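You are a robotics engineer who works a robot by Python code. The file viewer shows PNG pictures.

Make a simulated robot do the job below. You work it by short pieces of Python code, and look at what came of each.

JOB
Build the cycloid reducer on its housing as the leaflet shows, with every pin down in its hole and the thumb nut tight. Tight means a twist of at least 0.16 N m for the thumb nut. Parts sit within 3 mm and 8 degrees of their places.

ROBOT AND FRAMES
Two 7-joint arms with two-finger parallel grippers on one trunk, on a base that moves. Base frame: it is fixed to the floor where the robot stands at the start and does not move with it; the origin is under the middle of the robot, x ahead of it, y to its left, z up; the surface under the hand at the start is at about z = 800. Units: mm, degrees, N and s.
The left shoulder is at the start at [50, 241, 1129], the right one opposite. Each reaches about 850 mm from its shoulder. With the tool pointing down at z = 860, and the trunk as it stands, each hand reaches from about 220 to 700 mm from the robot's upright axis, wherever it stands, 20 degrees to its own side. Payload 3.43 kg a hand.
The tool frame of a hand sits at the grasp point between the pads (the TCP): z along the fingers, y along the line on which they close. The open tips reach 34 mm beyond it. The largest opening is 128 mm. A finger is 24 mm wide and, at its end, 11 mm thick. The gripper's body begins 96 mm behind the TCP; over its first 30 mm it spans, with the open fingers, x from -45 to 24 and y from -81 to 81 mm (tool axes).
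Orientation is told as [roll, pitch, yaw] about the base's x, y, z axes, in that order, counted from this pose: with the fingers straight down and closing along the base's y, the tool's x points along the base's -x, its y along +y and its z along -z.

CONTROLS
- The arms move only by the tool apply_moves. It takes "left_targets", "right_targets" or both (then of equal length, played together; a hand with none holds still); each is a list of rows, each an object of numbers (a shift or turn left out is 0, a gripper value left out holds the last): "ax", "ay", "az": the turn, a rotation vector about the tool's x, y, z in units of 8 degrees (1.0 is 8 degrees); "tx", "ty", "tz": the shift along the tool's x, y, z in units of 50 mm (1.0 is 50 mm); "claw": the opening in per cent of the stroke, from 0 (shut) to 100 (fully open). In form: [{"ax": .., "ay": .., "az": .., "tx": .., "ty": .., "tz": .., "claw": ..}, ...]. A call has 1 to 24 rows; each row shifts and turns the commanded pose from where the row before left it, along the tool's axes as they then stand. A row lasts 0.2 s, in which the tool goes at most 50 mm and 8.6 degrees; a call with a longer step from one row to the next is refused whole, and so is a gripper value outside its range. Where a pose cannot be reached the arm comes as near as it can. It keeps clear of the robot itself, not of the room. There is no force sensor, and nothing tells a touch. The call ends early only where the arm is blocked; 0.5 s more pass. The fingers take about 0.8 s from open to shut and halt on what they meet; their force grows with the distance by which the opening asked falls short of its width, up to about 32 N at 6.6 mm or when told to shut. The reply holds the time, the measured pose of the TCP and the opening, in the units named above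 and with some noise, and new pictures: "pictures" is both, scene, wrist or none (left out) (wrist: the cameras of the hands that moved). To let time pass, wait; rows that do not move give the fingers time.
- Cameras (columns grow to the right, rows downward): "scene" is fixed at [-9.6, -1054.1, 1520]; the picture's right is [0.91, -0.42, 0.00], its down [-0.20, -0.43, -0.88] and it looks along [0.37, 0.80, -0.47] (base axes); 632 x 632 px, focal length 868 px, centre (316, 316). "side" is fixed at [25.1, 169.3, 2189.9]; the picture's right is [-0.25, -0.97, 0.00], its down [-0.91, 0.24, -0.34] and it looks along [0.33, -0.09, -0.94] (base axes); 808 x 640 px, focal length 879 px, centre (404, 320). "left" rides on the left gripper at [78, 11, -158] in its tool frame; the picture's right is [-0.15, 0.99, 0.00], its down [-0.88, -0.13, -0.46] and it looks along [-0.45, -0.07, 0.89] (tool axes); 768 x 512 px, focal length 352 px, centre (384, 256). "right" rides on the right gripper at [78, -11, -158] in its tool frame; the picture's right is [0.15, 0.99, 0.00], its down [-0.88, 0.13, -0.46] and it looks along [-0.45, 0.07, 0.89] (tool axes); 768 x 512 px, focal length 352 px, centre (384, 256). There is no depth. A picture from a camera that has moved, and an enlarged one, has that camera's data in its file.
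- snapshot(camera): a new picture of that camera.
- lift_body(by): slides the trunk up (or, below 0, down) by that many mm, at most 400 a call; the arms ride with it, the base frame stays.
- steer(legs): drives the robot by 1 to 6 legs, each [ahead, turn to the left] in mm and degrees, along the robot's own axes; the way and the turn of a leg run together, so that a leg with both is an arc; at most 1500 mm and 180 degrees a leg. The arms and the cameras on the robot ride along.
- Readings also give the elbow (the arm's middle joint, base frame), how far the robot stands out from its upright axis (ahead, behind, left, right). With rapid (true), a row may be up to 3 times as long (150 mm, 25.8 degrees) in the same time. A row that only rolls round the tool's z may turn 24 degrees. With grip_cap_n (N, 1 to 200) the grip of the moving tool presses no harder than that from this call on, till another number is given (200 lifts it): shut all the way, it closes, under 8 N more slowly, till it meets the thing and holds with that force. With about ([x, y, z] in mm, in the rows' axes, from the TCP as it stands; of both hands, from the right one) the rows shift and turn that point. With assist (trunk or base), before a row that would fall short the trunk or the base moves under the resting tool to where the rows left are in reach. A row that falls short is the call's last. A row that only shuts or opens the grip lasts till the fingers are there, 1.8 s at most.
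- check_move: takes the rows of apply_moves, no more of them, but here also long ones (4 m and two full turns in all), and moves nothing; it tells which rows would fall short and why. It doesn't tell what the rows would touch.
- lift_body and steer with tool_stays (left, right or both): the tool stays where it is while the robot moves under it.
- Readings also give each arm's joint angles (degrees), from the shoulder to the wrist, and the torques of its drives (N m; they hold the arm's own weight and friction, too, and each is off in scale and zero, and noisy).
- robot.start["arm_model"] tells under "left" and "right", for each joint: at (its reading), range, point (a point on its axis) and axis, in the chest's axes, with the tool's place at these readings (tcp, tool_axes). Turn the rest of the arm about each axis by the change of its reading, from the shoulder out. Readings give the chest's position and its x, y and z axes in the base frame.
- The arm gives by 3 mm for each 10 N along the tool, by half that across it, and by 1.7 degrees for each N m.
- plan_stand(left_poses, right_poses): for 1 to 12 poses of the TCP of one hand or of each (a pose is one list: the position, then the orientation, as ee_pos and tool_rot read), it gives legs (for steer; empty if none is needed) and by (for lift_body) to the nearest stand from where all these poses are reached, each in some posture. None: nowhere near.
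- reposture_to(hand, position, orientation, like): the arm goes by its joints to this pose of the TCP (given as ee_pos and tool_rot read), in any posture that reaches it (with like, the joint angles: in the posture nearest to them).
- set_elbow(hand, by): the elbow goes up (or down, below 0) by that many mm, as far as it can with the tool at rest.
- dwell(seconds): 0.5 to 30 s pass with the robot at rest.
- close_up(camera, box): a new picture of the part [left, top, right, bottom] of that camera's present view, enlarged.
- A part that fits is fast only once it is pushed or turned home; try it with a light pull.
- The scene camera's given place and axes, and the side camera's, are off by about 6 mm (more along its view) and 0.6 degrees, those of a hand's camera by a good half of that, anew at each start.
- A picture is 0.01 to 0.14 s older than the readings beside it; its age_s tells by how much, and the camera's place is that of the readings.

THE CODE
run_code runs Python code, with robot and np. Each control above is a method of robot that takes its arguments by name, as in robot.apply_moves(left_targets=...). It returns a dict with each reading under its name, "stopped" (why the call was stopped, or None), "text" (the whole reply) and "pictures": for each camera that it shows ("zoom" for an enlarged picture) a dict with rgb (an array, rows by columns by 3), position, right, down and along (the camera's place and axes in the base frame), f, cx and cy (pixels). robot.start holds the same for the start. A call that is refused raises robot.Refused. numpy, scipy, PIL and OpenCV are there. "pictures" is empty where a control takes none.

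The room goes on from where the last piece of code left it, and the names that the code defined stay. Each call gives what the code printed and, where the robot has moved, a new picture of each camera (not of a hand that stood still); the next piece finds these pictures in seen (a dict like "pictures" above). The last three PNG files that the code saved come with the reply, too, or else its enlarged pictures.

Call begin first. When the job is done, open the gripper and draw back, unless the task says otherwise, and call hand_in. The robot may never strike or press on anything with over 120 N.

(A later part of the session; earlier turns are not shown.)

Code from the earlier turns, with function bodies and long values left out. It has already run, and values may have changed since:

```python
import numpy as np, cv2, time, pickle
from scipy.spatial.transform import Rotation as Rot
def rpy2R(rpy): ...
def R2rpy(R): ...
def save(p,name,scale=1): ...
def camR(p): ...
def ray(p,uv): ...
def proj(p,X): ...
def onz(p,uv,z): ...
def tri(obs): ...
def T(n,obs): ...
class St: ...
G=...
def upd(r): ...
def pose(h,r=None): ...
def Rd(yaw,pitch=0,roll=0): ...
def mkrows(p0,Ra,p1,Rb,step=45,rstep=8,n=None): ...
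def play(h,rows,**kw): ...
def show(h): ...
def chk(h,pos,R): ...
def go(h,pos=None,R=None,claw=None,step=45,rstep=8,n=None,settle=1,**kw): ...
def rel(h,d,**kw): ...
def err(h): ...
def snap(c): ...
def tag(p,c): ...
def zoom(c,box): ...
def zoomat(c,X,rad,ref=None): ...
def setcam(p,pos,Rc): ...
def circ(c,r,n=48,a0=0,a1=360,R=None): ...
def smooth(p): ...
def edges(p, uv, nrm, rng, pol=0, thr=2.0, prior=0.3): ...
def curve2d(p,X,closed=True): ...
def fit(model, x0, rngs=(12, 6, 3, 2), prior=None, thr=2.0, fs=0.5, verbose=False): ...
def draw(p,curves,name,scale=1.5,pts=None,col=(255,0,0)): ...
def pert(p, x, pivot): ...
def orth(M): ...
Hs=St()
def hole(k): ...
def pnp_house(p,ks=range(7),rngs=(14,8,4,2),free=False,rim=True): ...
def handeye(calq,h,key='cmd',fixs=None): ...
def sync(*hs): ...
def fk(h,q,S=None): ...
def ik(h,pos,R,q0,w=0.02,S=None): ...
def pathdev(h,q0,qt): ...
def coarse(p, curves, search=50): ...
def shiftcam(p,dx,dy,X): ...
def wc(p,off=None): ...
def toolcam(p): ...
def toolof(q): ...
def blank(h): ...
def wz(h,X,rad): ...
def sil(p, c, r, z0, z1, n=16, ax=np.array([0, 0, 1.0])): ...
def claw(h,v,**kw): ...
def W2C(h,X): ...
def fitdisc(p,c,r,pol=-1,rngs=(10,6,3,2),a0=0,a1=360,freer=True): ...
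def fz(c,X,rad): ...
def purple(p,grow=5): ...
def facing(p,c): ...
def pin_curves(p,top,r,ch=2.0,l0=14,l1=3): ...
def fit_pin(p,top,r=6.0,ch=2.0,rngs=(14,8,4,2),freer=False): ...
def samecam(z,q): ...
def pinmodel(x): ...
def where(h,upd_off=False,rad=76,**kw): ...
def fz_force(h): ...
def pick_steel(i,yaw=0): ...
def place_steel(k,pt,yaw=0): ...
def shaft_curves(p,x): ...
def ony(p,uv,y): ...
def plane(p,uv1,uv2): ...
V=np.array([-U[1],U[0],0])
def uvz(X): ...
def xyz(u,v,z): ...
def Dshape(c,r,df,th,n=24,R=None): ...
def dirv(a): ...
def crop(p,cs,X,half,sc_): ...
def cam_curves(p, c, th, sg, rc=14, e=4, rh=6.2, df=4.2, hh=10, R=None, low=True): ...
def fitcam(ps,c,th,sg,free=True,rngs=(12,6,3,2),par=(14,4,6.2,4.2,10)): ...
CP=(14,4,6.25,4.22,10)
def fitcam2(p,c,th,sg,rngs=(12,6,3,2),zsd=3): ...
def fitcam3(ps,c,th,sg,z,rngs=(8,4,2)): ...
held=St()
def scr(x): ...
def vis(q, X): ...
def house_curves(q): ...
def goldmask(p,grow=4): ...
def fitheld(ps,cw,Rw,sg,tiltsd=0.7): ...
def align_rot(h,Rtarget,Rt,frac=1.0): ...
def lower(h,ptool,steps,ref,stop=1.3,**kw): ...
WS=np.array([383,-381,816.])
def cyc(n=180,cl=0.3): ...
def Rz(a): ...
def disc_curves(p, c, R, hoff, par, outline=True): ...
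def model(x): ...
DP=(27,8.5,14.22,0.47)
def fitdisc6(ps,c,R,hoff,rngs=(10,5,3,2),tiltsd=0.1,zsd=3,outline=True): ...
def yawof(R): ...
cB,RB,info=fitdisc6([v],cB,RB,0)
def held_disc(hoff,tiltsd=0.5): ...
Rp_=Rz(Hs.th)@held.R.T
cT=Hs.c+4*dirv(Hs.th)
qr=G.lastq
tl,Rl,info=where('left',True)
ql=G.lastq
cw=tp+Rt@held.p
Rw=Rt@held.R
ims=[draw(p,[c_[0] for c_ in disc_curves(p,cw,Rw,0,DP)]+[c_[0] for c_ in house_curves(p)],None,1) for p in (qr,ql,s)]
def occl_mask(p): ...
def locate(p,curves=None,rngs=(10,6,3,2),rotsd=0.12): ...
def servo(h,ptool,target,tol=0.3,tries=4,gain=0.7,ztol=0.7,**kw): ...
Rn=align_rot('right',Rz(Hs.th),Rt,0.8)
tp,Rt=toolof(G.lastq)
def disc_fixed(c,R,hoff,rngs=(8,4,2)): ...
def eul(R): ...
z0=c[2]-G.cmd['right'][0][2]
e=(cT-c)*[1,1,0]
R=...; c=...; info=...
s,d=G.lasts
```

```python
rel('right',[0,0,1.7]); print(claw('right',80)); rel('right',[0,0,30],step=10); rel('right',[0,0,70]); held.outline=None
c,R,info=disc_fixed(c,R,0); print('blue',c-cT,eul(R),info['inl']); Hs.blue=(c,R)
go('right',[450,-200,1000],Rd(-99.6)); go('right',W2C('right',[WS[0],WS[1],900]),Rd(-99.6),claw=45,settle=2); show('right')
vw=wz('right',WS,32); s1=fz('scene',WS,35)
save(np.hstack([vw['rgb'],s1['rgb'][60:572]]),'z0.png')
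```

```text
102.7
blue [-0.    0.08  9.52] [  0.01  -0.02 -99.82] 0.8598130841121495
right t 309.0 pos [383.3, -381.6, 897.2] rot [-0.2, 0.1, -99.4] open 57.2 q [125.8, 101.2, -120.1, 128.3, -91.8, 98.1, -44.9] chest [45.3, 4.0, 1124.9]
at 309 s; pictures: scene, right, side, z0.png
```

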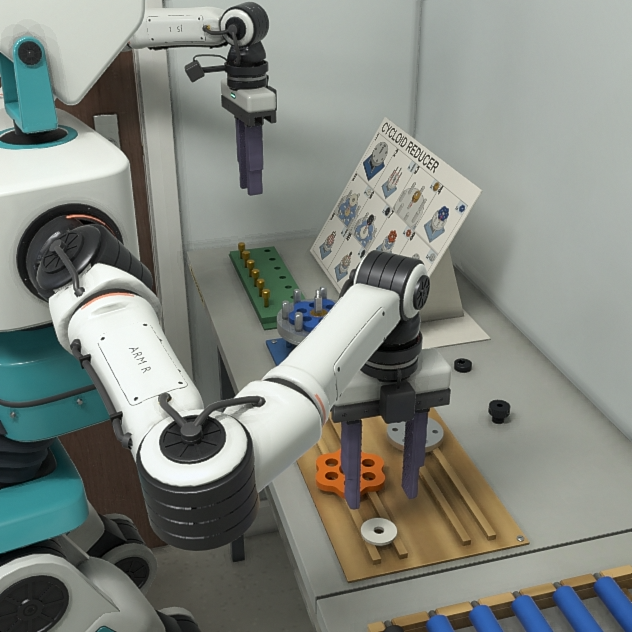

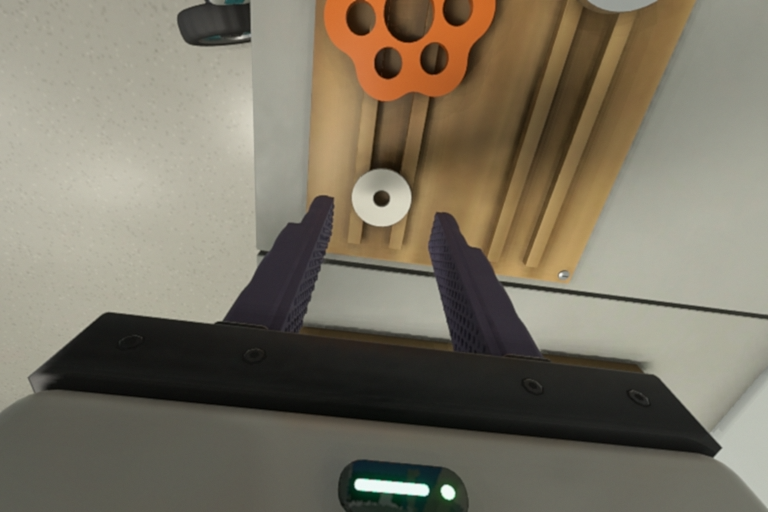

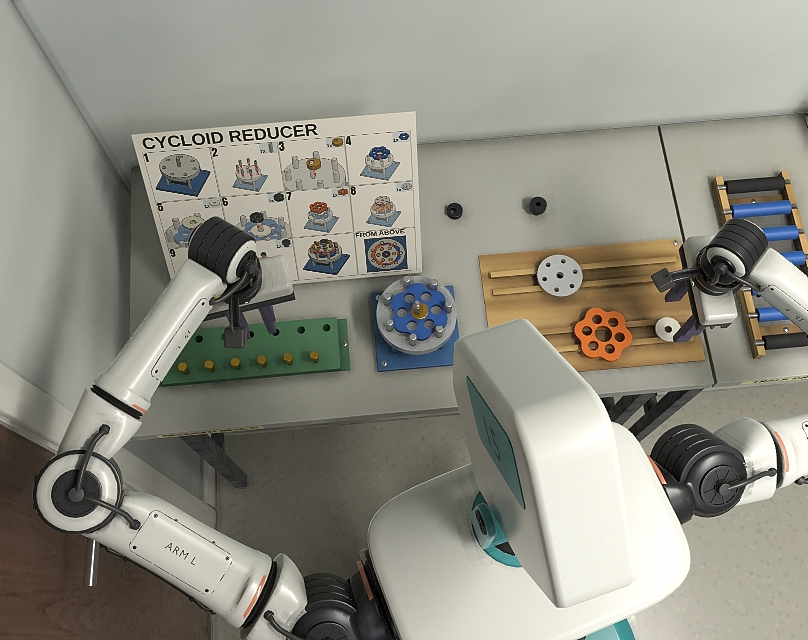

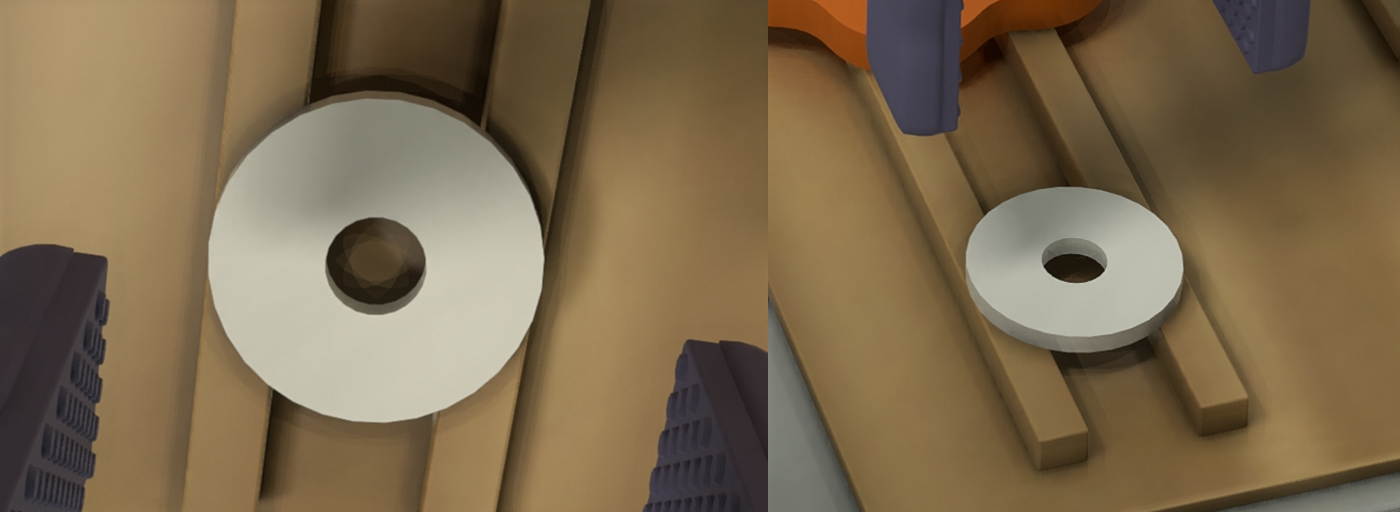

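```python
def ring_curves(p,c,R,ro,ri,th=None):
    out=[(circ(c,ro,72,R=R),True,0),(circ(c,ri,36,R=R),True,0)]
    if th:
        v=R.T@(p['position']-c); a=np.degrees(np.arctan2(v[1],v[0]))
        out.append((circ(c-th*R[:,2],ro,30,a-60,a+60,R),False,0))
    return out
X,e=tri([(vw,(376,264)),(s1,(306,320))]); print(X,e)
I3=np.eye(3)
def model(x):
    q=dict(s1); q['cx']=s1['cx']+x[6]
    return [(vw,*c_) for c_ in ring_curves(vw,x[:3],I3,x[3],x[4])]+[(q,*c_) for c_ in ring_curves(q,x[:3],I3,x[3],x[4],x[5])]
x,info=fit(model,[*X,22,6.5,4,0],(8,4,2)); print(x,info['inl'],info['med'])
print([uvz(onz(vw,uv,x[2]-x[5]))-uvz(x[:3]) for uv in [(224,100),(188,450),(571,100),(505,450)]])
cW=x[:3].copy(); WP=x[3:6].copy()
go('right',W2C('right',cW+[0,0,34+3]),step=20,settle=2); show('right'); print(G.S['right_elbow'])
def fitring(ps,c,R,ro,ri,rngs=(10,5,3,2),tiltsd=0.1,zsd=3):
    def pose_(x): return x[:3],Rot.from_rotvec(np.radians(x[3:6])).as_matrix()@R
    def model(x): return [(p,*c_) for p in ps for c_ in ring_curves(p,*pose_(x),ro,ri)]
    x,info=fit(model,[*c,0,0,0],rngs,prior=lambda x:np.r_[x[3:5]/tiltsd,x[5],(x[2]-c[2])/zsd],fs=0.4)
    return (*pose_(x),info)
v=wz('right',cW,30); v['mask']=purple(v); c,R,info=fitring([v],cW,I3,*WP[:2]); tp,Rt=toolof(v); print(c,info['inl'],Rt.T@(c-tp))
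s=fz('scene',cW+[0,0,5],40)
o=G.S['right_opening']/2
tips=np.array([tp+Rt@[a,b,34] for a in (-12,12) for b in (-o,o,-o-11,o+11)])
save(np.hstack([draw(v,[c_[0] for c_ in ring_curves(v,c,R,*WP)],None,1),draw(s,[c_[0] for c_ in ring_curves(s,c,R,*WP)]+[tips],None,1)[60:572]]),'z0.png')
```

```text
[ 381.17 -381.55  816.45] [0.6861031851257694, 0.6861031851257582]
[ 381.77 -382.18  816.59   21.15    6.36    3.85   -7.34] 0.9512195121951219 0.2978474623955639
[array([-21.39,  17.23,  -3.85]), array([-21.26, -30.11,  -3.85]), array([20.98, 23.35, -3.85]), array([ 20.81, -24.  ,  -3.85])]
right t 310.2 pos [381.9, -382.8, 851.4] rot [-0.2, 0.1, -99.4] open 57.2 q [121.1, 101.7, -126.9, 127.8, -98.4, 88.8, -45.5] chest [44.9, 3.3, 1130.5]
[126.8, -541.2, 1099.2]
[ 382.15 -382.51  817.95] 0.9722222222222222 [-0.32  0.56 35.63]
at 310 s; pictures: scene, right, side, z0.png
```

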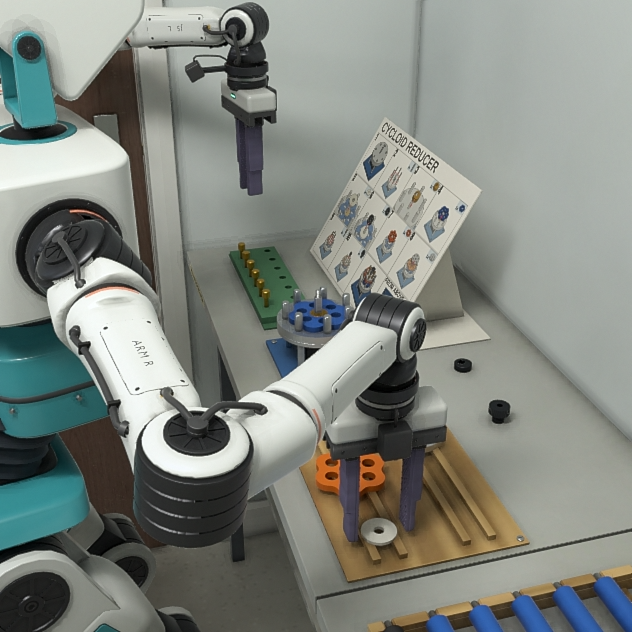

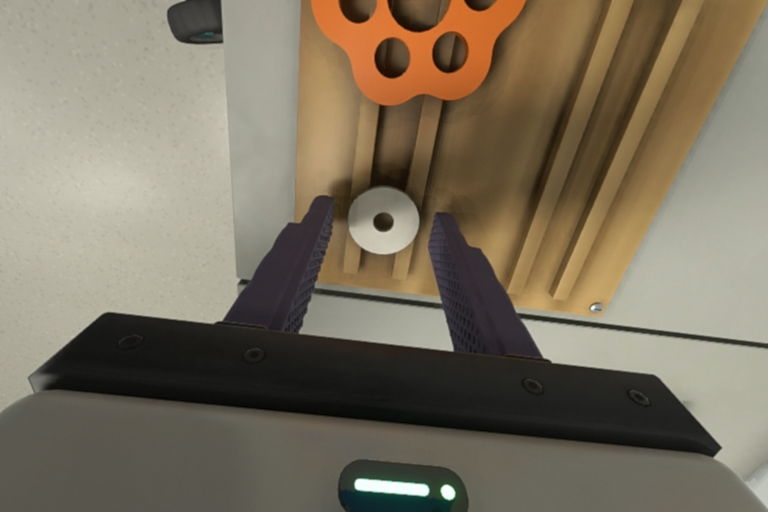

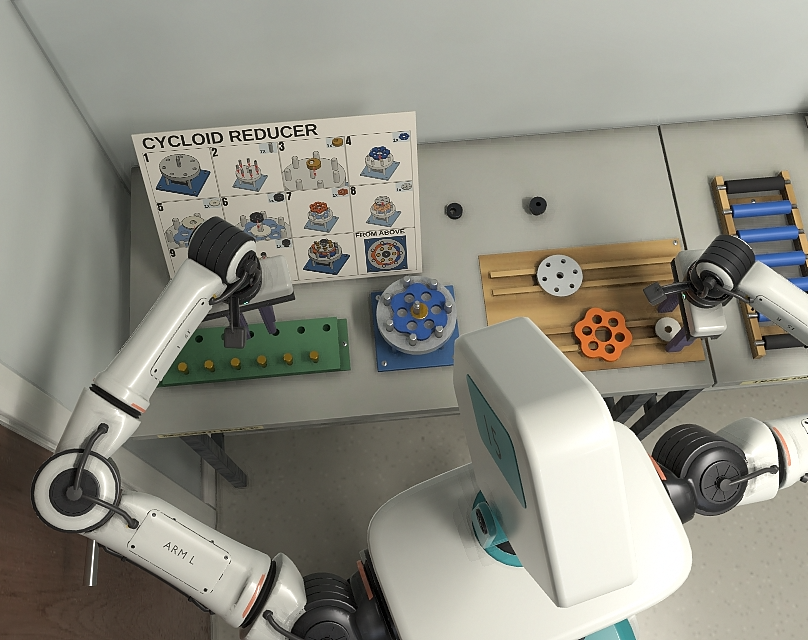

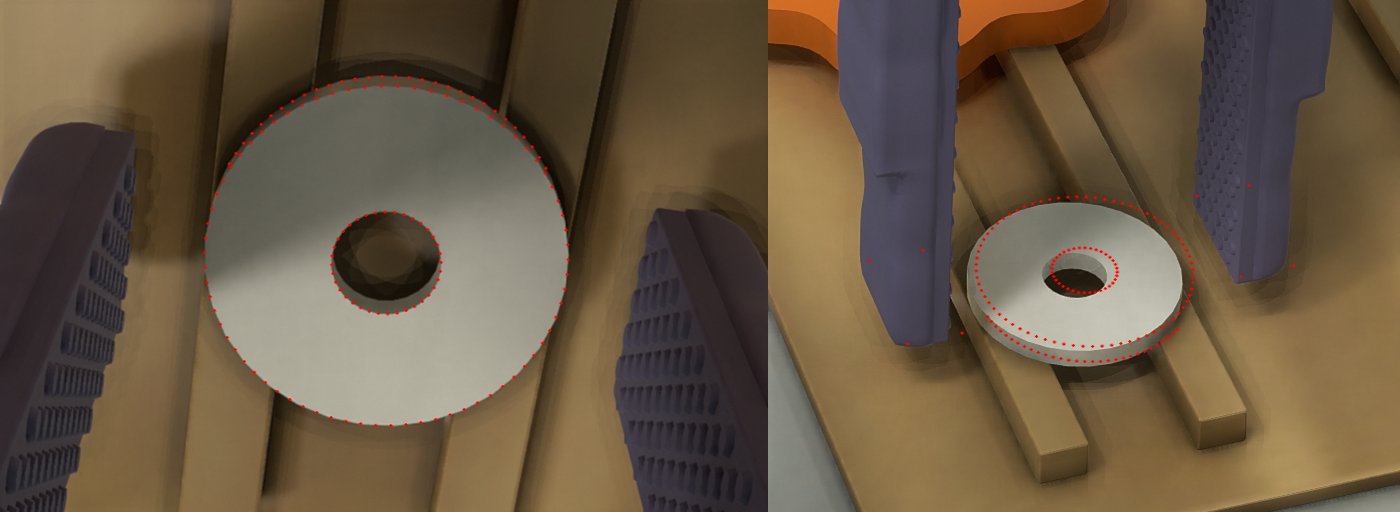

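```python
rel('right',Rt@np.array([-0.3,0.5,3.9]),settle=2); print(claw('right',35.5))
v=wz('right',cW,30); v['mask']=purple(v); c,R,info=fitring([v],cW,I3,*WP[:2]); tp,Rt=toolof(v); print(c,info['inl'],Rt.T@(c-tp))
s=fz('scene',cW+[0,0,5],40)
save(np.hstack([draw(v,[c_[0] for c_ in ring_curves(v,c,R,*WP)],None,1),draw(s,[],None,2)[400:912,200:1000]]),'z0.png')
```

```text
45.1
[ 382.41 -382.3   818.19] 0.6631578947368421 [ 0.23  0.28 31.5 ]
at 312 s; pictures: scene, right, side, z0.png
```

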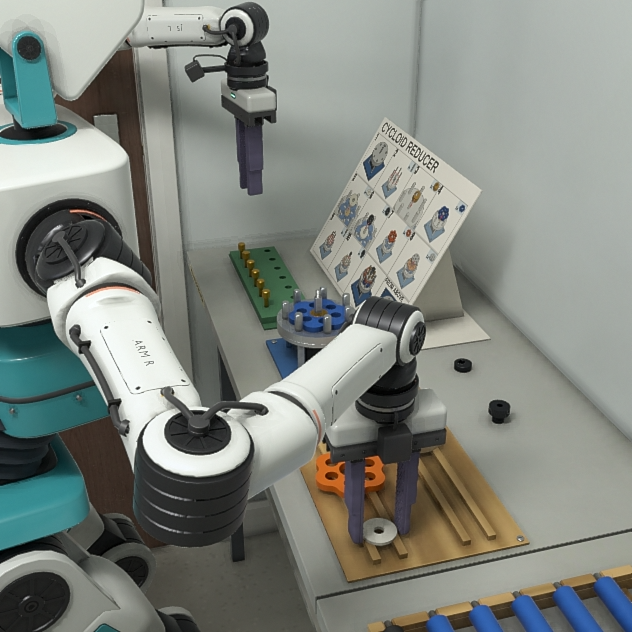

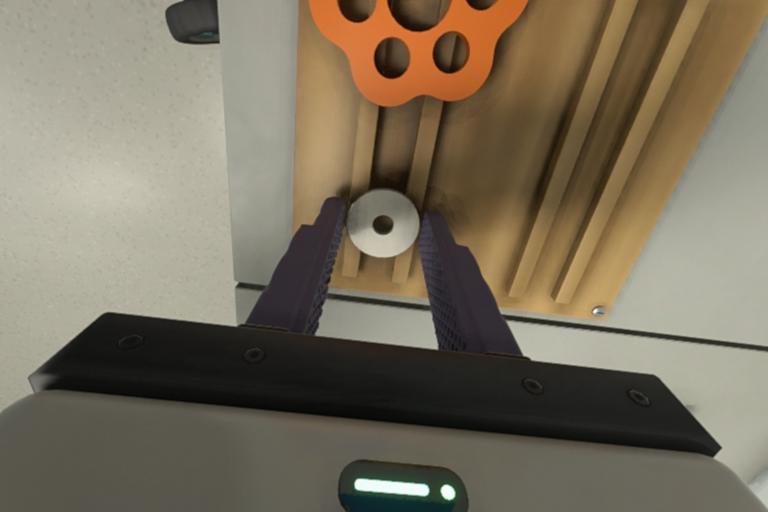

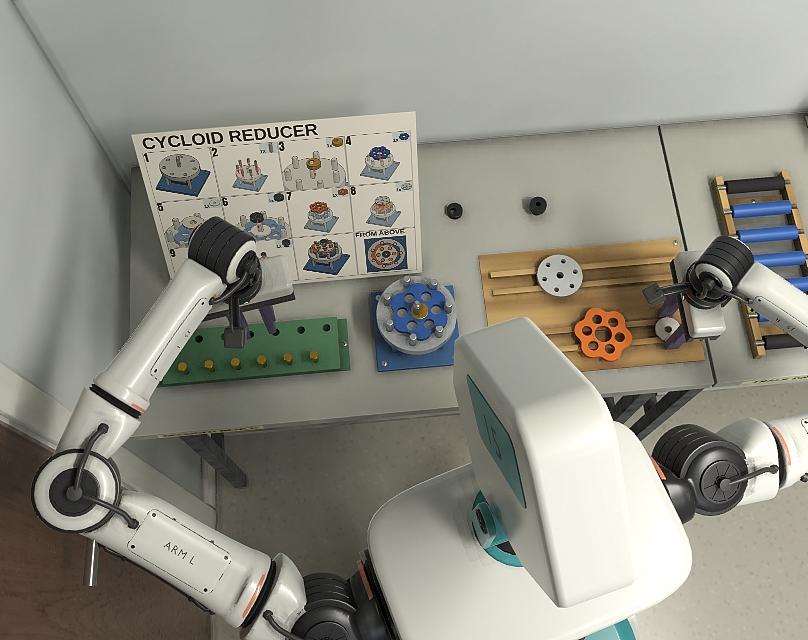

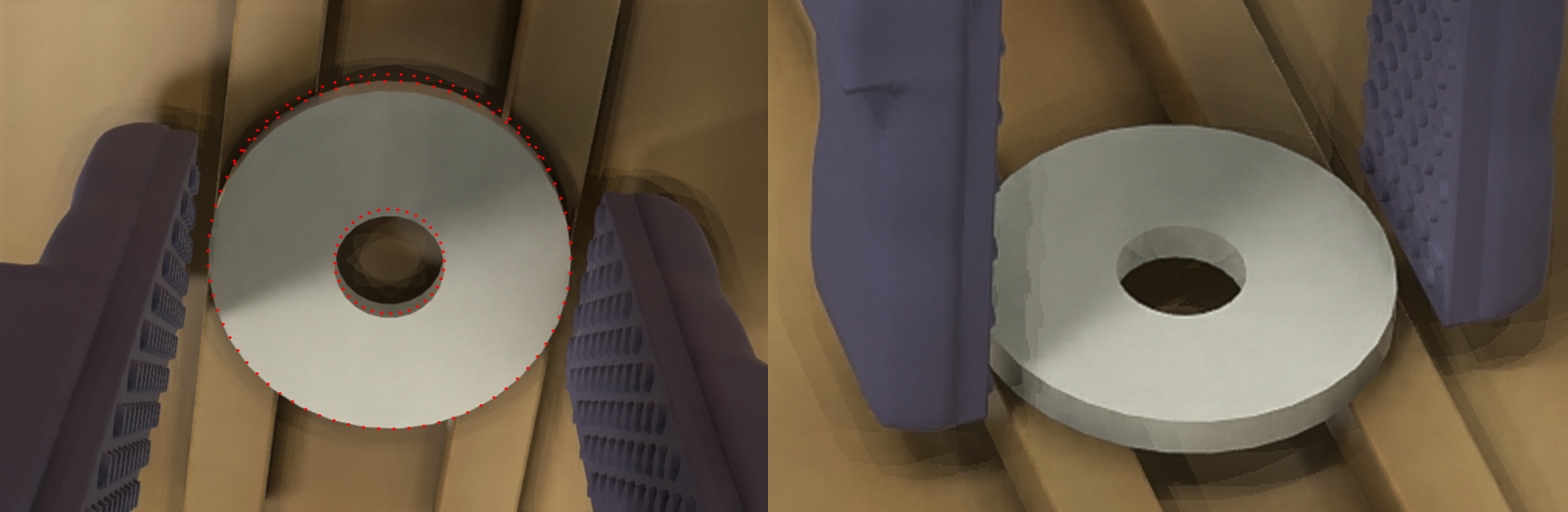

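```python
rel('right',[0,0,0.6],settle=2); print(claw('right',0))
rel('right',[0,0,12],step=4,settle=2); show('right')
def ring_curves(p,c,R,ro,ri,th=None):
    out=[(circ(c,ro,72,R=R),True,0),(circ(c,ri,36,R=R),True,0)]
    if th:
        v=R.T@(p['position']-c); a=np.degrees(np.arctan2(v[1],v[0]))
        out=[(circ(c,ro,50,a+80,a+280,R),False,0),(circ(c,ri,20,a-80,a+80,R),False,0),(circ(c-th*R[:,2],ro,30,a-60,a+60,R),False,0),(circ(c-th*R[:,2],ri,14,a+130,a+230,R),False,0)]
    return out
def fitring(ps,c,R,par,rngs=(8,5,3,2),tiltsd=0.1,zsd=3):
    def pose_(x): return x[:3],Rot.from_rotvec(np.radians(x[3:6])).as_matrix()@R
    def model(x): return [(p,*c_) for p in ps for c_ in ring_curves(p,*pose_(x),*par)]
    x,info=fit(model,[*c,0,0,0],rngs,prior=lambda x:np.r_[x[3:5]/tiltsd,x[5],(x[2]-c[2])/zsd],fs=0.4)
    return (*pose_(x),info)
WP=(21.0,6.35,3.9)
held.p=np.array([0,0,31.]); held.R=Rt.T.copy()
v=toolcam(zoomat('right',held.p,30,toolcam(blank('right')))); v['mask']=purple(v)
held.p,held.R,info=fitring([v],held.p,held.R,WP,tiltsd=1); print(held.p,info['inl'],eul(Rt@held.R))
s=fz('scene',cW+[0,0,15],40)
save(np.hstack([draw(v,[c_[0] for c_ in ring_curves(v,held.p,held.R,*WP)],None,1),draw(s,[],None,2)[400:912,200:1000]]),'z0.png')
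```

```text
40.8
right t 315.2 pos [384.4, -382.2, 859.5] rot [-0.2, 0.1, -99.4] open 40.8 q [119.0, 101.3, -123.7, 127.8, -97.3, 89.4, -45.5] chest [44.9, 2.6, 1133.9]
[ 0.46  0.15 30.86] 0.970873786407767 [ 0.19  0.03 -0.  ]
at 315 s; pictures: scene, right, side, z0.png
```

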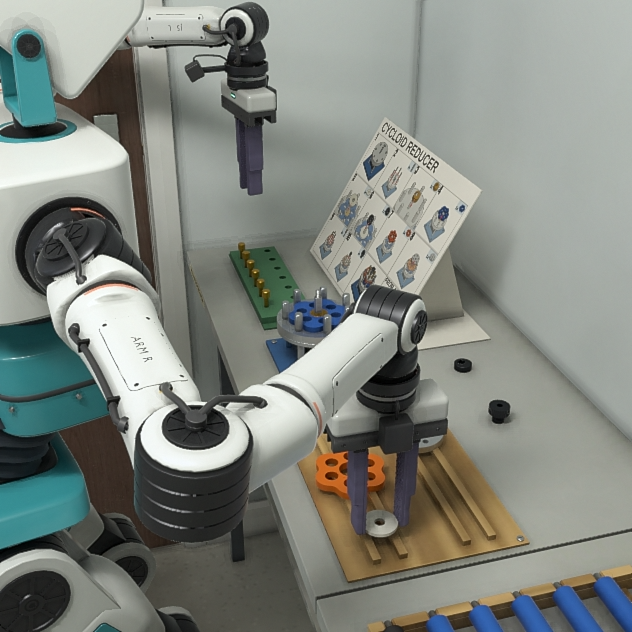

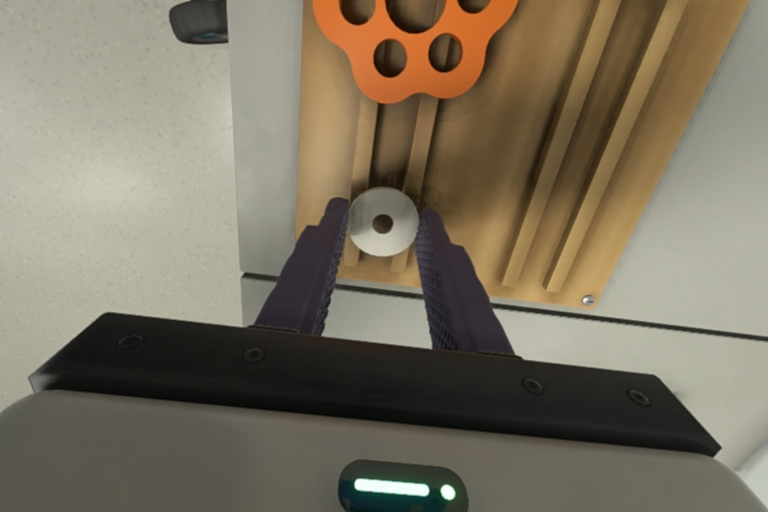

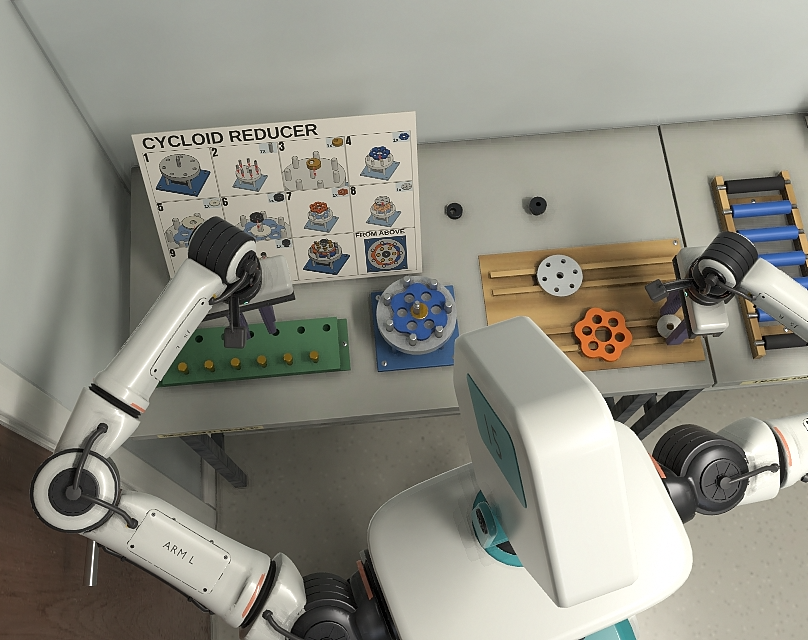

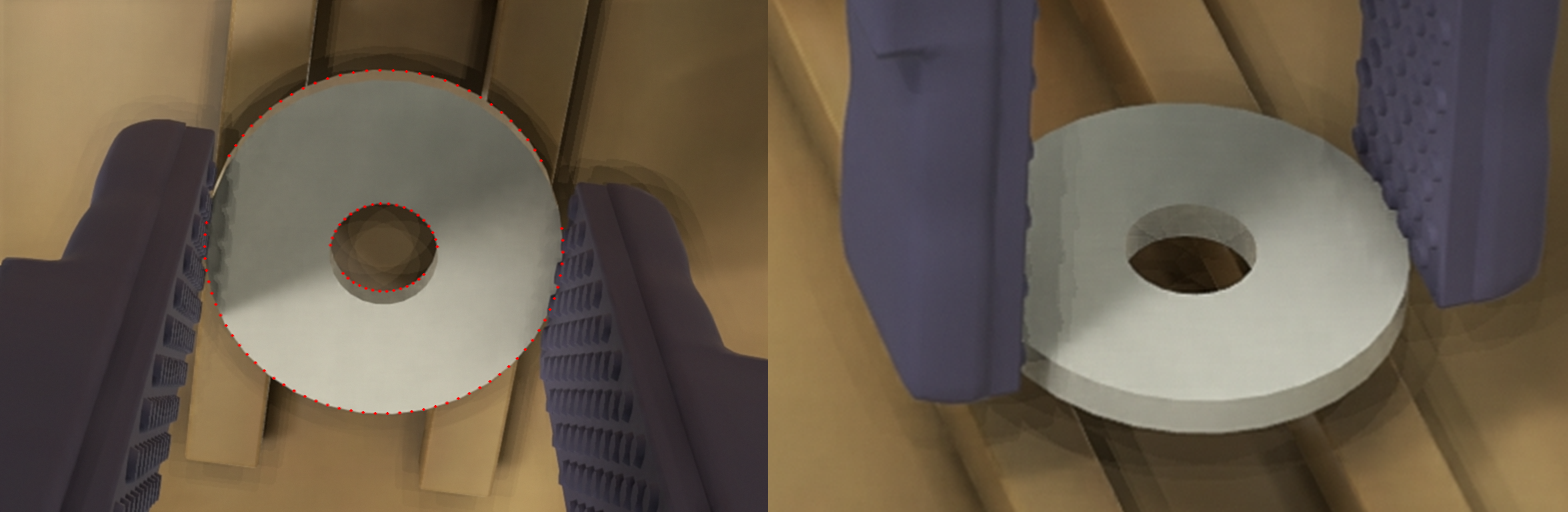

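```python
held.outline=circ([0,0,0],21,48); held.th=4
Hs.feet=False; Hs.pinl=12
_hc0=house_curves
def house_curves(q):
    out=_hc0(q)
    for (c,R,hoff) in Hs.discs:
        cs=disc_curves(q,c,R,hoff,DP)
        out+=cs[:6]+cs[7:]
    return out
Hs.discs=[(*Hs.blue,0)]
rel('right',[0,0,60]); go('right',[450,-200,1000]); print(G.S['right_joint angles'])
Rp_=Rd(-99.6); held.hb=held.p+held.R@np.array([0,0,-3.9])
go('right',W2C('right',Hs.c+[0,0,90])-Rp_@held.hb,Rp_); go('right',W2C('right',Hs.c+[0,0,56])-Rp_@held.hb,Rp_,settle=2); show('right')
v=toolcam(zoomat('right',held.p,30,toolcam(blank('right')))); v['mask']=purple(v)
p_,R_,info=fitring([v],held.p,held.R,WP,tiltsd=1); print(p_,info['inl'])
servo('right',held.hb,Hs.c+[0,0,51],tol=0.5)
qr=G.lastq; tp,Rt=toolof(qr); cw=tp+Rt@held.p; Rw=Rt@held.R
s=fz('scene',cw,35); s['mask']=purple(s,3); zr=samecam(wz('right',cw,30),qr); zr['mask']=purple(zr)
c2,R2,info=fitring([zr,s],cw,Rw,WP,tiltsd=1); print(c2-cw,eul(R2),info['inl'])
save(np.hstack([draw(qr,[c_[0] for c_ in house_curves(qr)],None,1),draw(s,[c_[0] for c_ in ring_curves(s,cw,Rw,*WP)],None,1)[60:572]]),'z0.png')
```

```text
[123.2, 57.9, -108.5, 118.4, -70.0, 90.8, -15.8]
right t 320.0 pos [495.6, 18.9, 965.6] rot [-0.1, 0.1, -99.4] open 40.8 q [112.4, 16.8, -105.8, 91.7, -68.4, 80.9, -3.5] chest [44.3, 2.9, 1130.2]
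[ 0.35  0.17 31.07] 0.9607843137254902
  servo err [-1.63  0.67 -3.81] 0.84 tilt [  0.19   0.14 -99.3 ]
  servo err [-0.15 -0.17  0.23] 0.85 tilt [  0.17   0.11 -99.3 ]
[ 0.01 -0.06 -0.05] [ 0.07 -0.18  0.1 ] 0.9402173913043478
at 321 s; pictures: scene, right, side, z0.png
```

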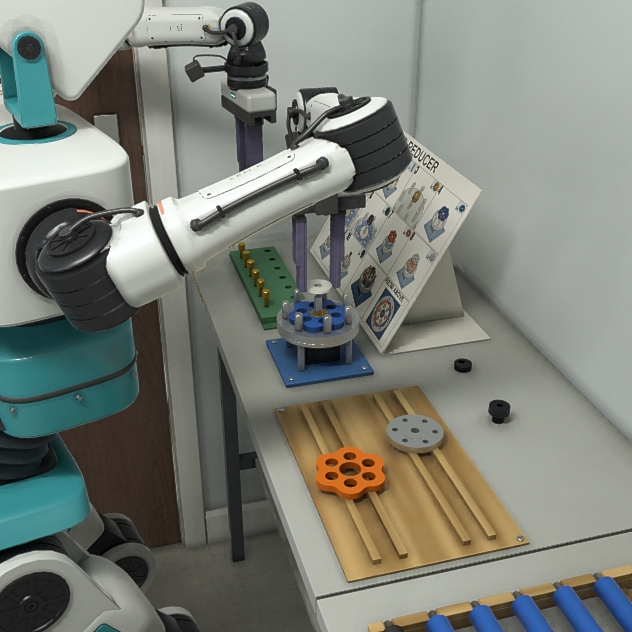

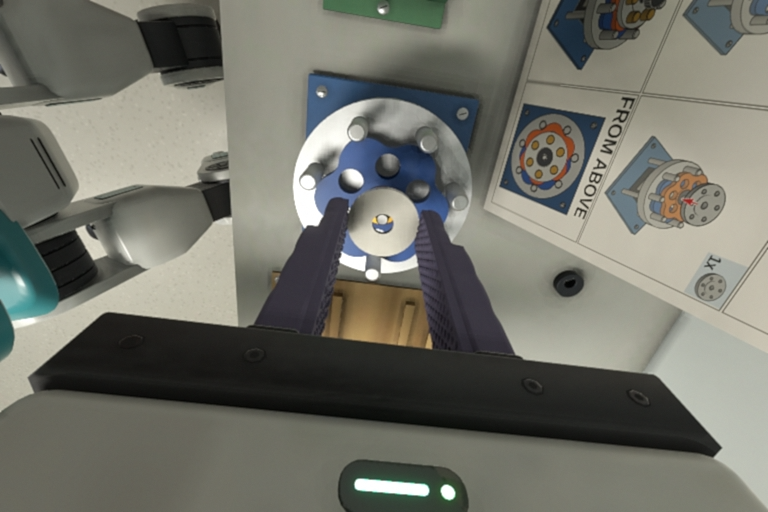

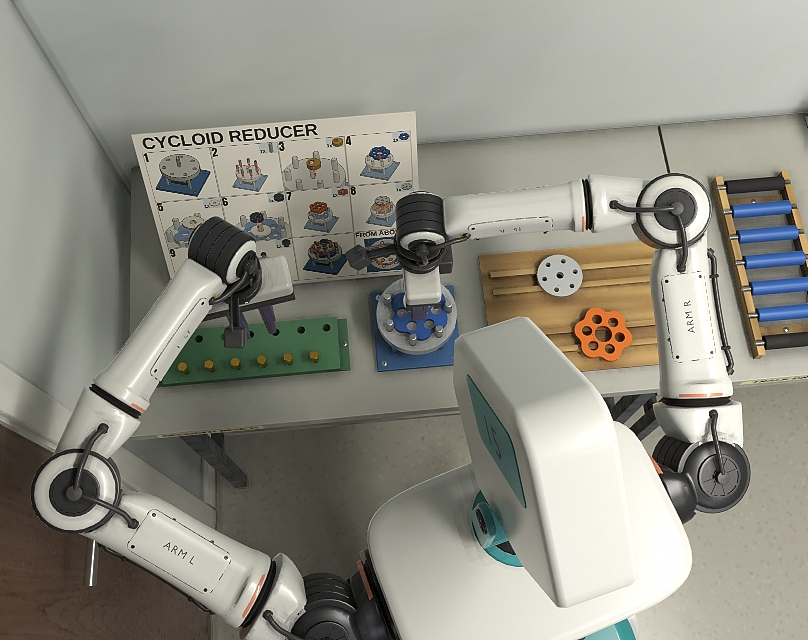

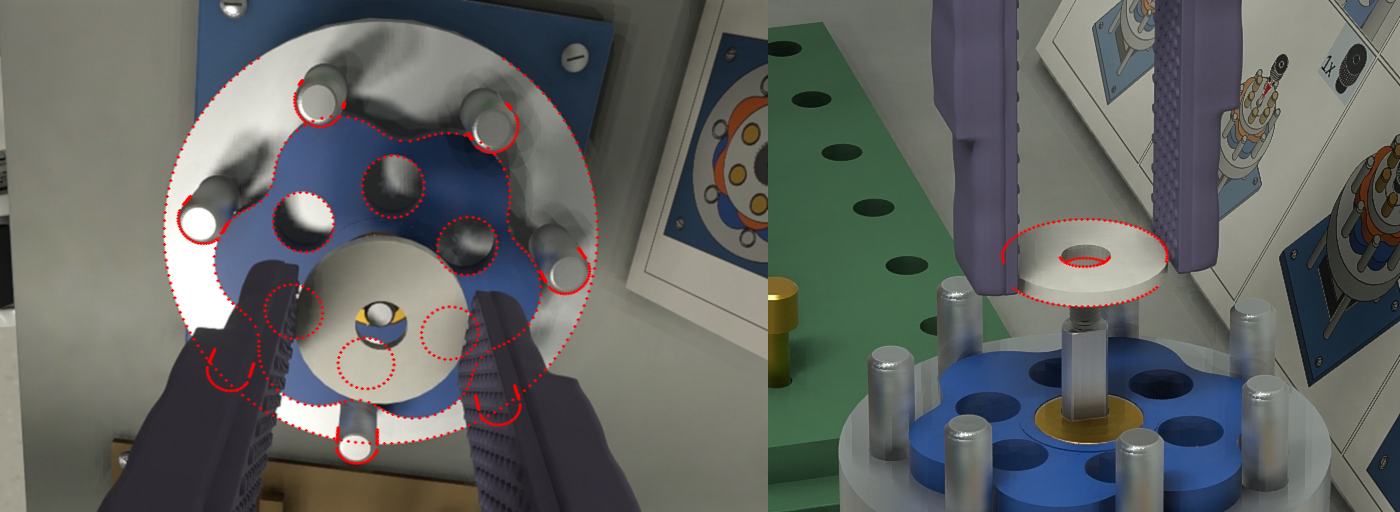

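```python
ok,b,lag=lower('right',held.hb,[6,7],Hs.c)
servo('right',held.hb,Hs.c+[0,0,37.5],tol=0.35)
ok,b,lag=lower('right',held.hb,[1.5,1.5,2,4,8,6,3,1.5,1.2,1.2],Hs.c,stop=1.4)
v=toolcam(zoomat('right',held.p,30,toolcam(blank('right')))); s=fz('scene',Hs.c+[0,0,20],35)
save(np.hstack([draw(v,[c_[0] for c_ in ring_curves(v,held.p,held.R,*WP)],None,1),s['rgb'][60:572]]),'z0.png')
```

```text
at [-0.61 -0.58 44.38] lag [-0.74 -0.76 -0.39] 0.84 [13.5, 0.58, 5.53, -1.36]
  at [-0.52 -0.28 37.28] lag [-0.67 -0.42 -0.49] 0.85 [14.17, 1.57, 5.68, -1.68]
  servo err [0.52 0.29 0.22] 0.85 tilt [  0.18   0.07 -99.28]
  servo err [ 0.48  0.37 -0.19] 0.85 tilt [  0.17   0.1  -99.3 ]
  servo err [-0.09 -0.53 -0.24] 0.86 tilt [  0.15   0.08 -99.32]
  servo err [ 0.05 -0.55 -0.14] 0.84 tilt [  0.17   0.07 -99.3 ]
  at [-0.5  -0.35 35.51] lag [-0.44 -0.94 -0.63] 0.84 [13.71, 1.22, 5.76, -1.86]
  at [-0.06  0.33 34.19] lag [ 0.   -0.24 -0.45] 0.85 [13.68, 2.03, 5.85, -1.86]
  at [-0.06  0.09 32.36] lag [-0.   -0.51 -0.29] 0.84 [13.34, 0.8, 5.88, -1.58]
  at [-0.19  0.06 28.14] lag [-0.11 -0.5  -0.5 ] 0.84 [14.1, 1.38, 5.83, -1.45]
  at [ 0.13  0.16 19.87] lag [ 0.18 -0.39 -0.78] 0.85 [13.66, 1.51, 6.07, -1.61]
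  at [ 0.11  0.04 13.95] lag [ 0.21 -0.51 -0.69] 0.86 [13.76, 1.41, 5.66, -1.13]
  at [ 0.02  0.15 10.62] lag [ 0.09 -0.41 -1.02] 0.85 [14.13, 1.05, 6.02, -1.42]
  at [ 0.1   0.15 10.1 ] lag [ 0.15 -0.4  -0.05] 0.84 [13.04, 0.66, 5.0, -1.8]
  at [ 0.11  0.15 10.09] lag [ 0.14 -0.4   1.14] 0.85 [11.88, 0.54, 4.24, -1.41]
  at [ 0.09  0.13 10.1 ] lag [ 0.14 -0.42  2.35] 0.86 [11.32, 0.64, 4.35, -1.02]
at 332 s; pictures: scene, right, side, z0.png
```

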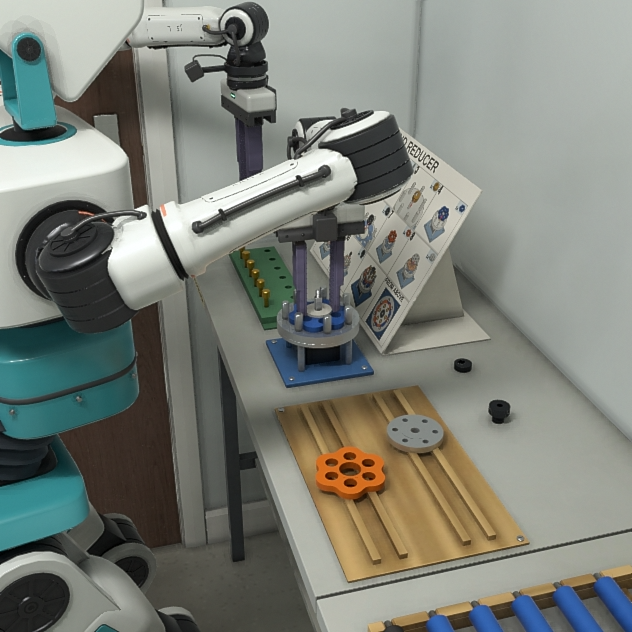

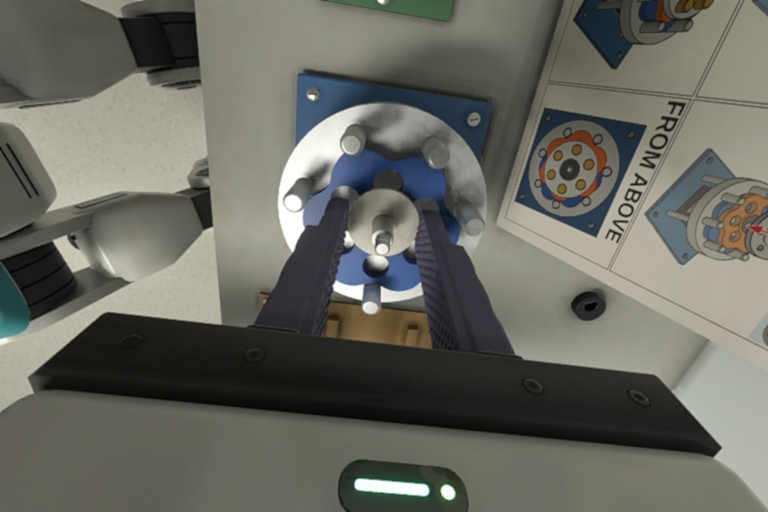

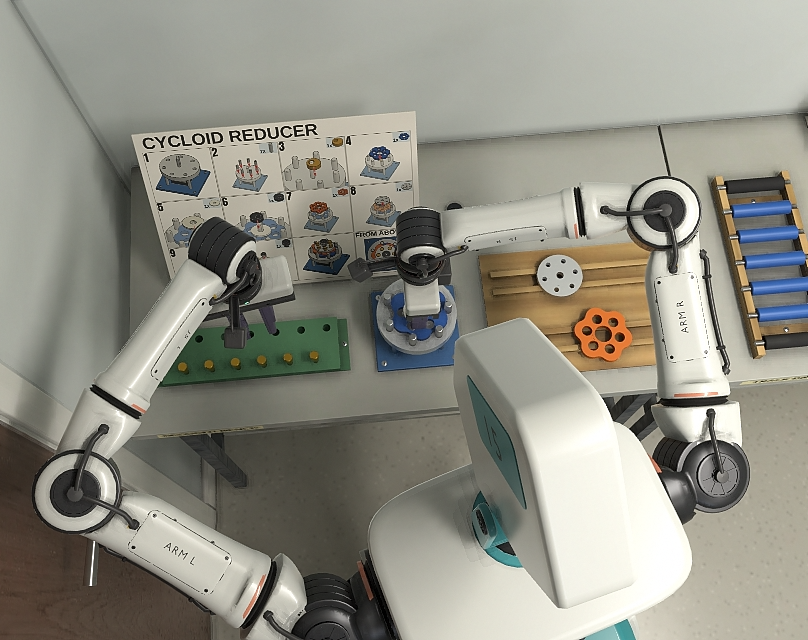

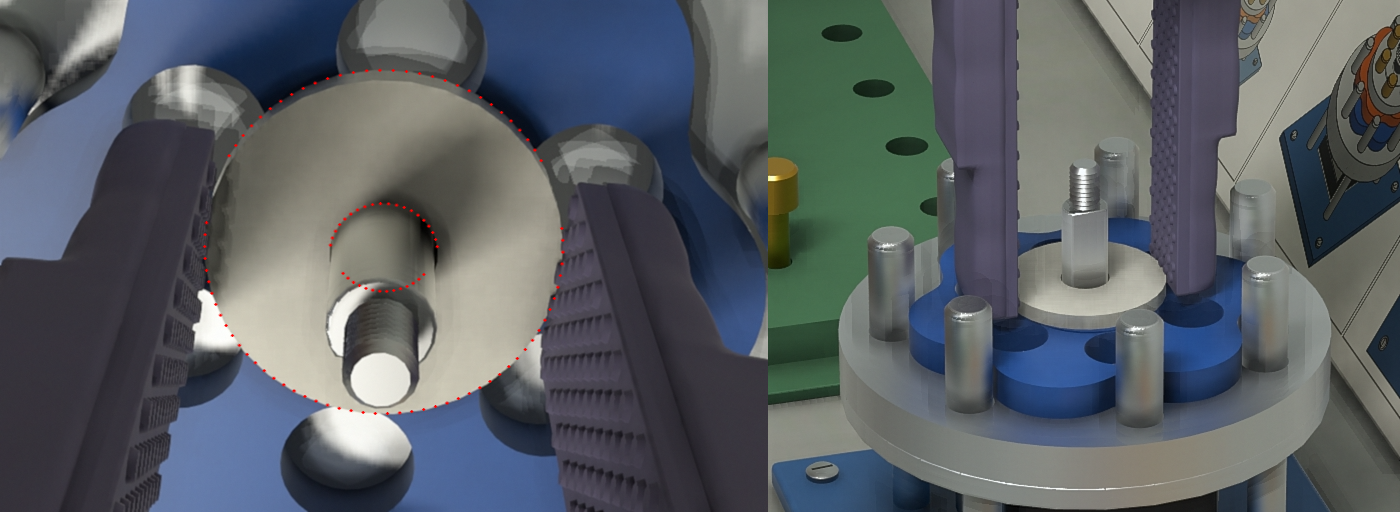

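```python
rel('right',[0,0,2.5]); print(claw('right',38)); rel('right',[0,0,30],step=10); rel('right',[0,0,80]); held.outline=None
go('right',[560,-180,1000],Rd(-190),claw=35); go('right',[600,-200,960],Rd(-279.6,-8)); show('right')
Rg=Rd(-279.6,-8); BC=np.array([685.6,-100.4,809.9])
t1=W2C('right',BC+[0,0,25]-34*Rg[:,2])
print(chk('right',t1,Rg))
go('right',t1-40*V,Rg,settle=2); show('right')
s=fz('scene',xyz(693,40,960),150); d=fz('side',xyz(693,40,1000),130)
save(np.hstack([s['rgb'],d['rgb'][:632]]),'z0.png')
```

```text
48.7
right t 341.4 pos [603.1, -199.2, 959.8] rot [-0.2, -8.2, 80.4] open 44.9 q [120.2, 43.7, -124.9, 85.0, -61.8, 73.6, 137.8] chest [45.5, 4.1, 1131.7]
every row is in reach
right t 342.7 pos [678.5, -144.9, 866.2] rot [-0.1, -8.2, 80.5] open 44.9 q [101.5, 26.3, -122.0, 58.2, -59.7, 68.2, 129.8] chest [45.7, 4.1, 1131.7]
at 343 s; pictures: scene, right, side, z0.png
```

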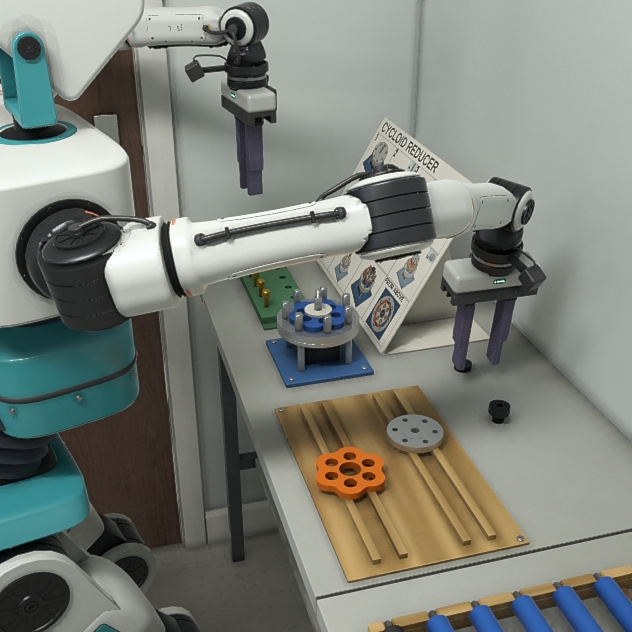

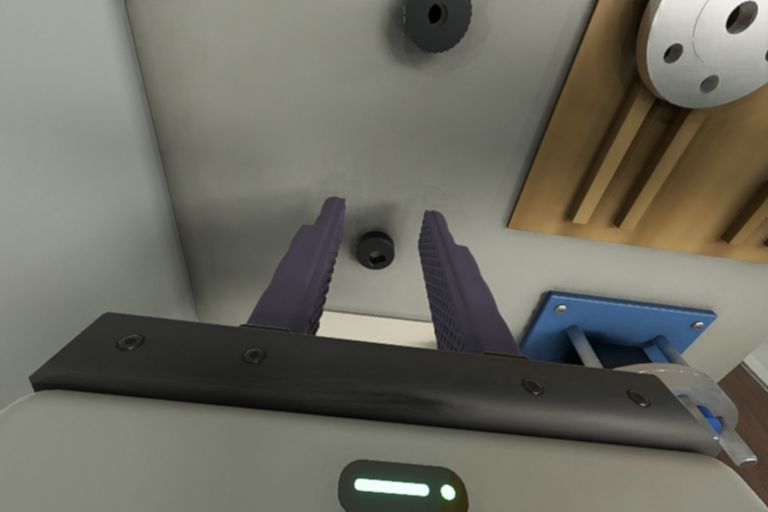

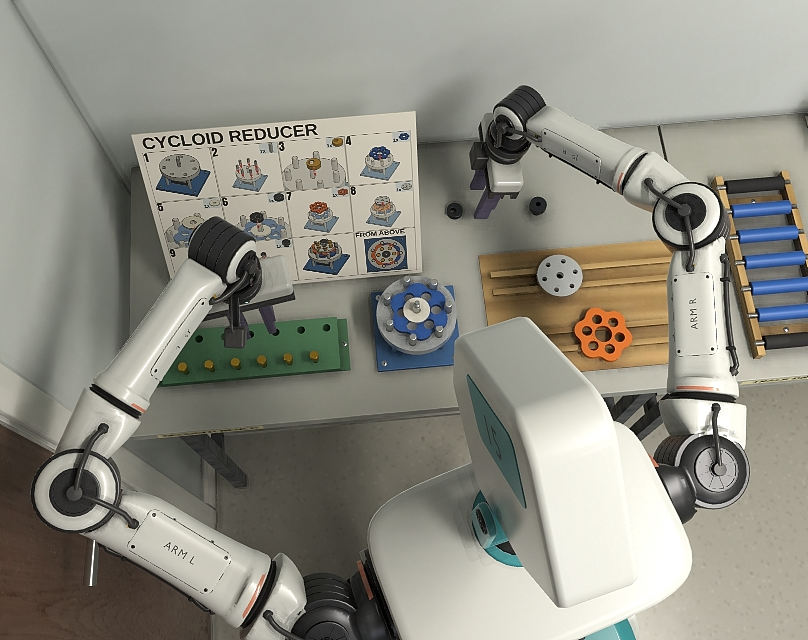

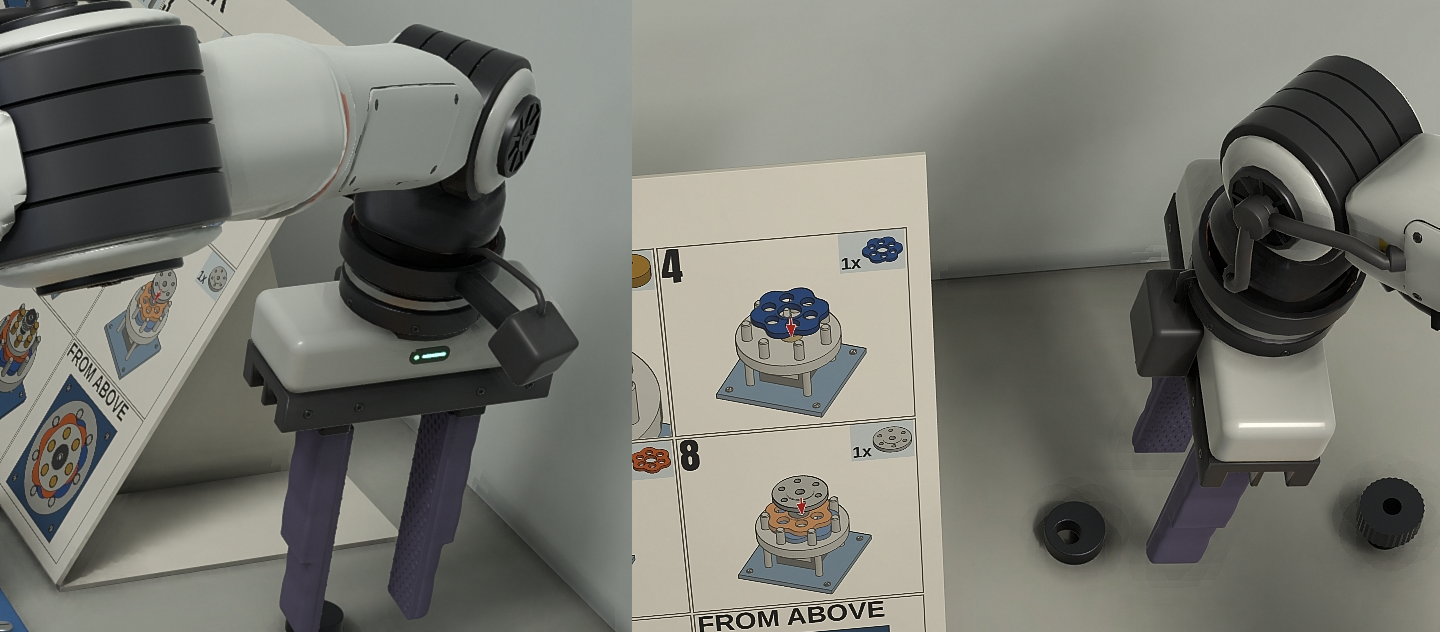

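```python
go('right',t1,Rg,step=20,settle=2)
v=wz('right',BC,22); v['mask']=purple(v); x,info=fitcam3([v],BC[:2],108.8,-1,809.9,rngs=(30,20,12,8,4,2)); print(x,info['inl'])
go('right',W2C('right',np.array([x[0],x[1],809.5])-34*Rg[:,2]),Rg,step=10,settle=2); show('right'); print(G.cmd['right'][0],G.off)
v=wz('right',[x[0],x[1],810],22); v['mask']=purple(v); x,info=fitcam3([v],x[:2],x[2],-1,809.9); tp,Rt=toolof(v); cw=np.array([x[0],x[1],809.9]); print(x,info['inl'],Rt.T@(cw-tp))
s=fz('scene',BC+[0,0,5],30); o=G.S['right_opening']/2
tips=np.array([tp+Rt@[a,b,34] for a in (-12,12) for b in (-o,o,-o-11,o+11)])
save(np.hstack([draw(v,[c_[0] for c_ in cam_curves(v,cw,x[2],-1,*CP)],None,1),draw(s,[c_[0] for c_ in cam_curves(s,cw,x[2],-1,*CP)]+[tips],None,2)[350:862,230:1030]]),'z0.png')
```

```text
[ 686.7  -100.46  108.78   14.11] 0.8252427184466019
right t 344.8 pos [686.0, -105.0, 842.1] rot [-0.2, -8.2, 80.5] open 44.9 q [97.1, 19.5, -121.0, 51.4, -59.6, 67.1, 130.5] chest [45.5, 4.0, 1131.7]
[ 683.45 -106.8   842.69] {'left': array([ 3.15, -1.03,  1.08]), 'right': array([2.47, 1.67, 0.48])}
[685.95 -99.63 108.86  14.05] 0.8113207547169812 [-0.62  0.99 33.7 ]
at 345 s; pictures: scene, right, side, z0.png
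```

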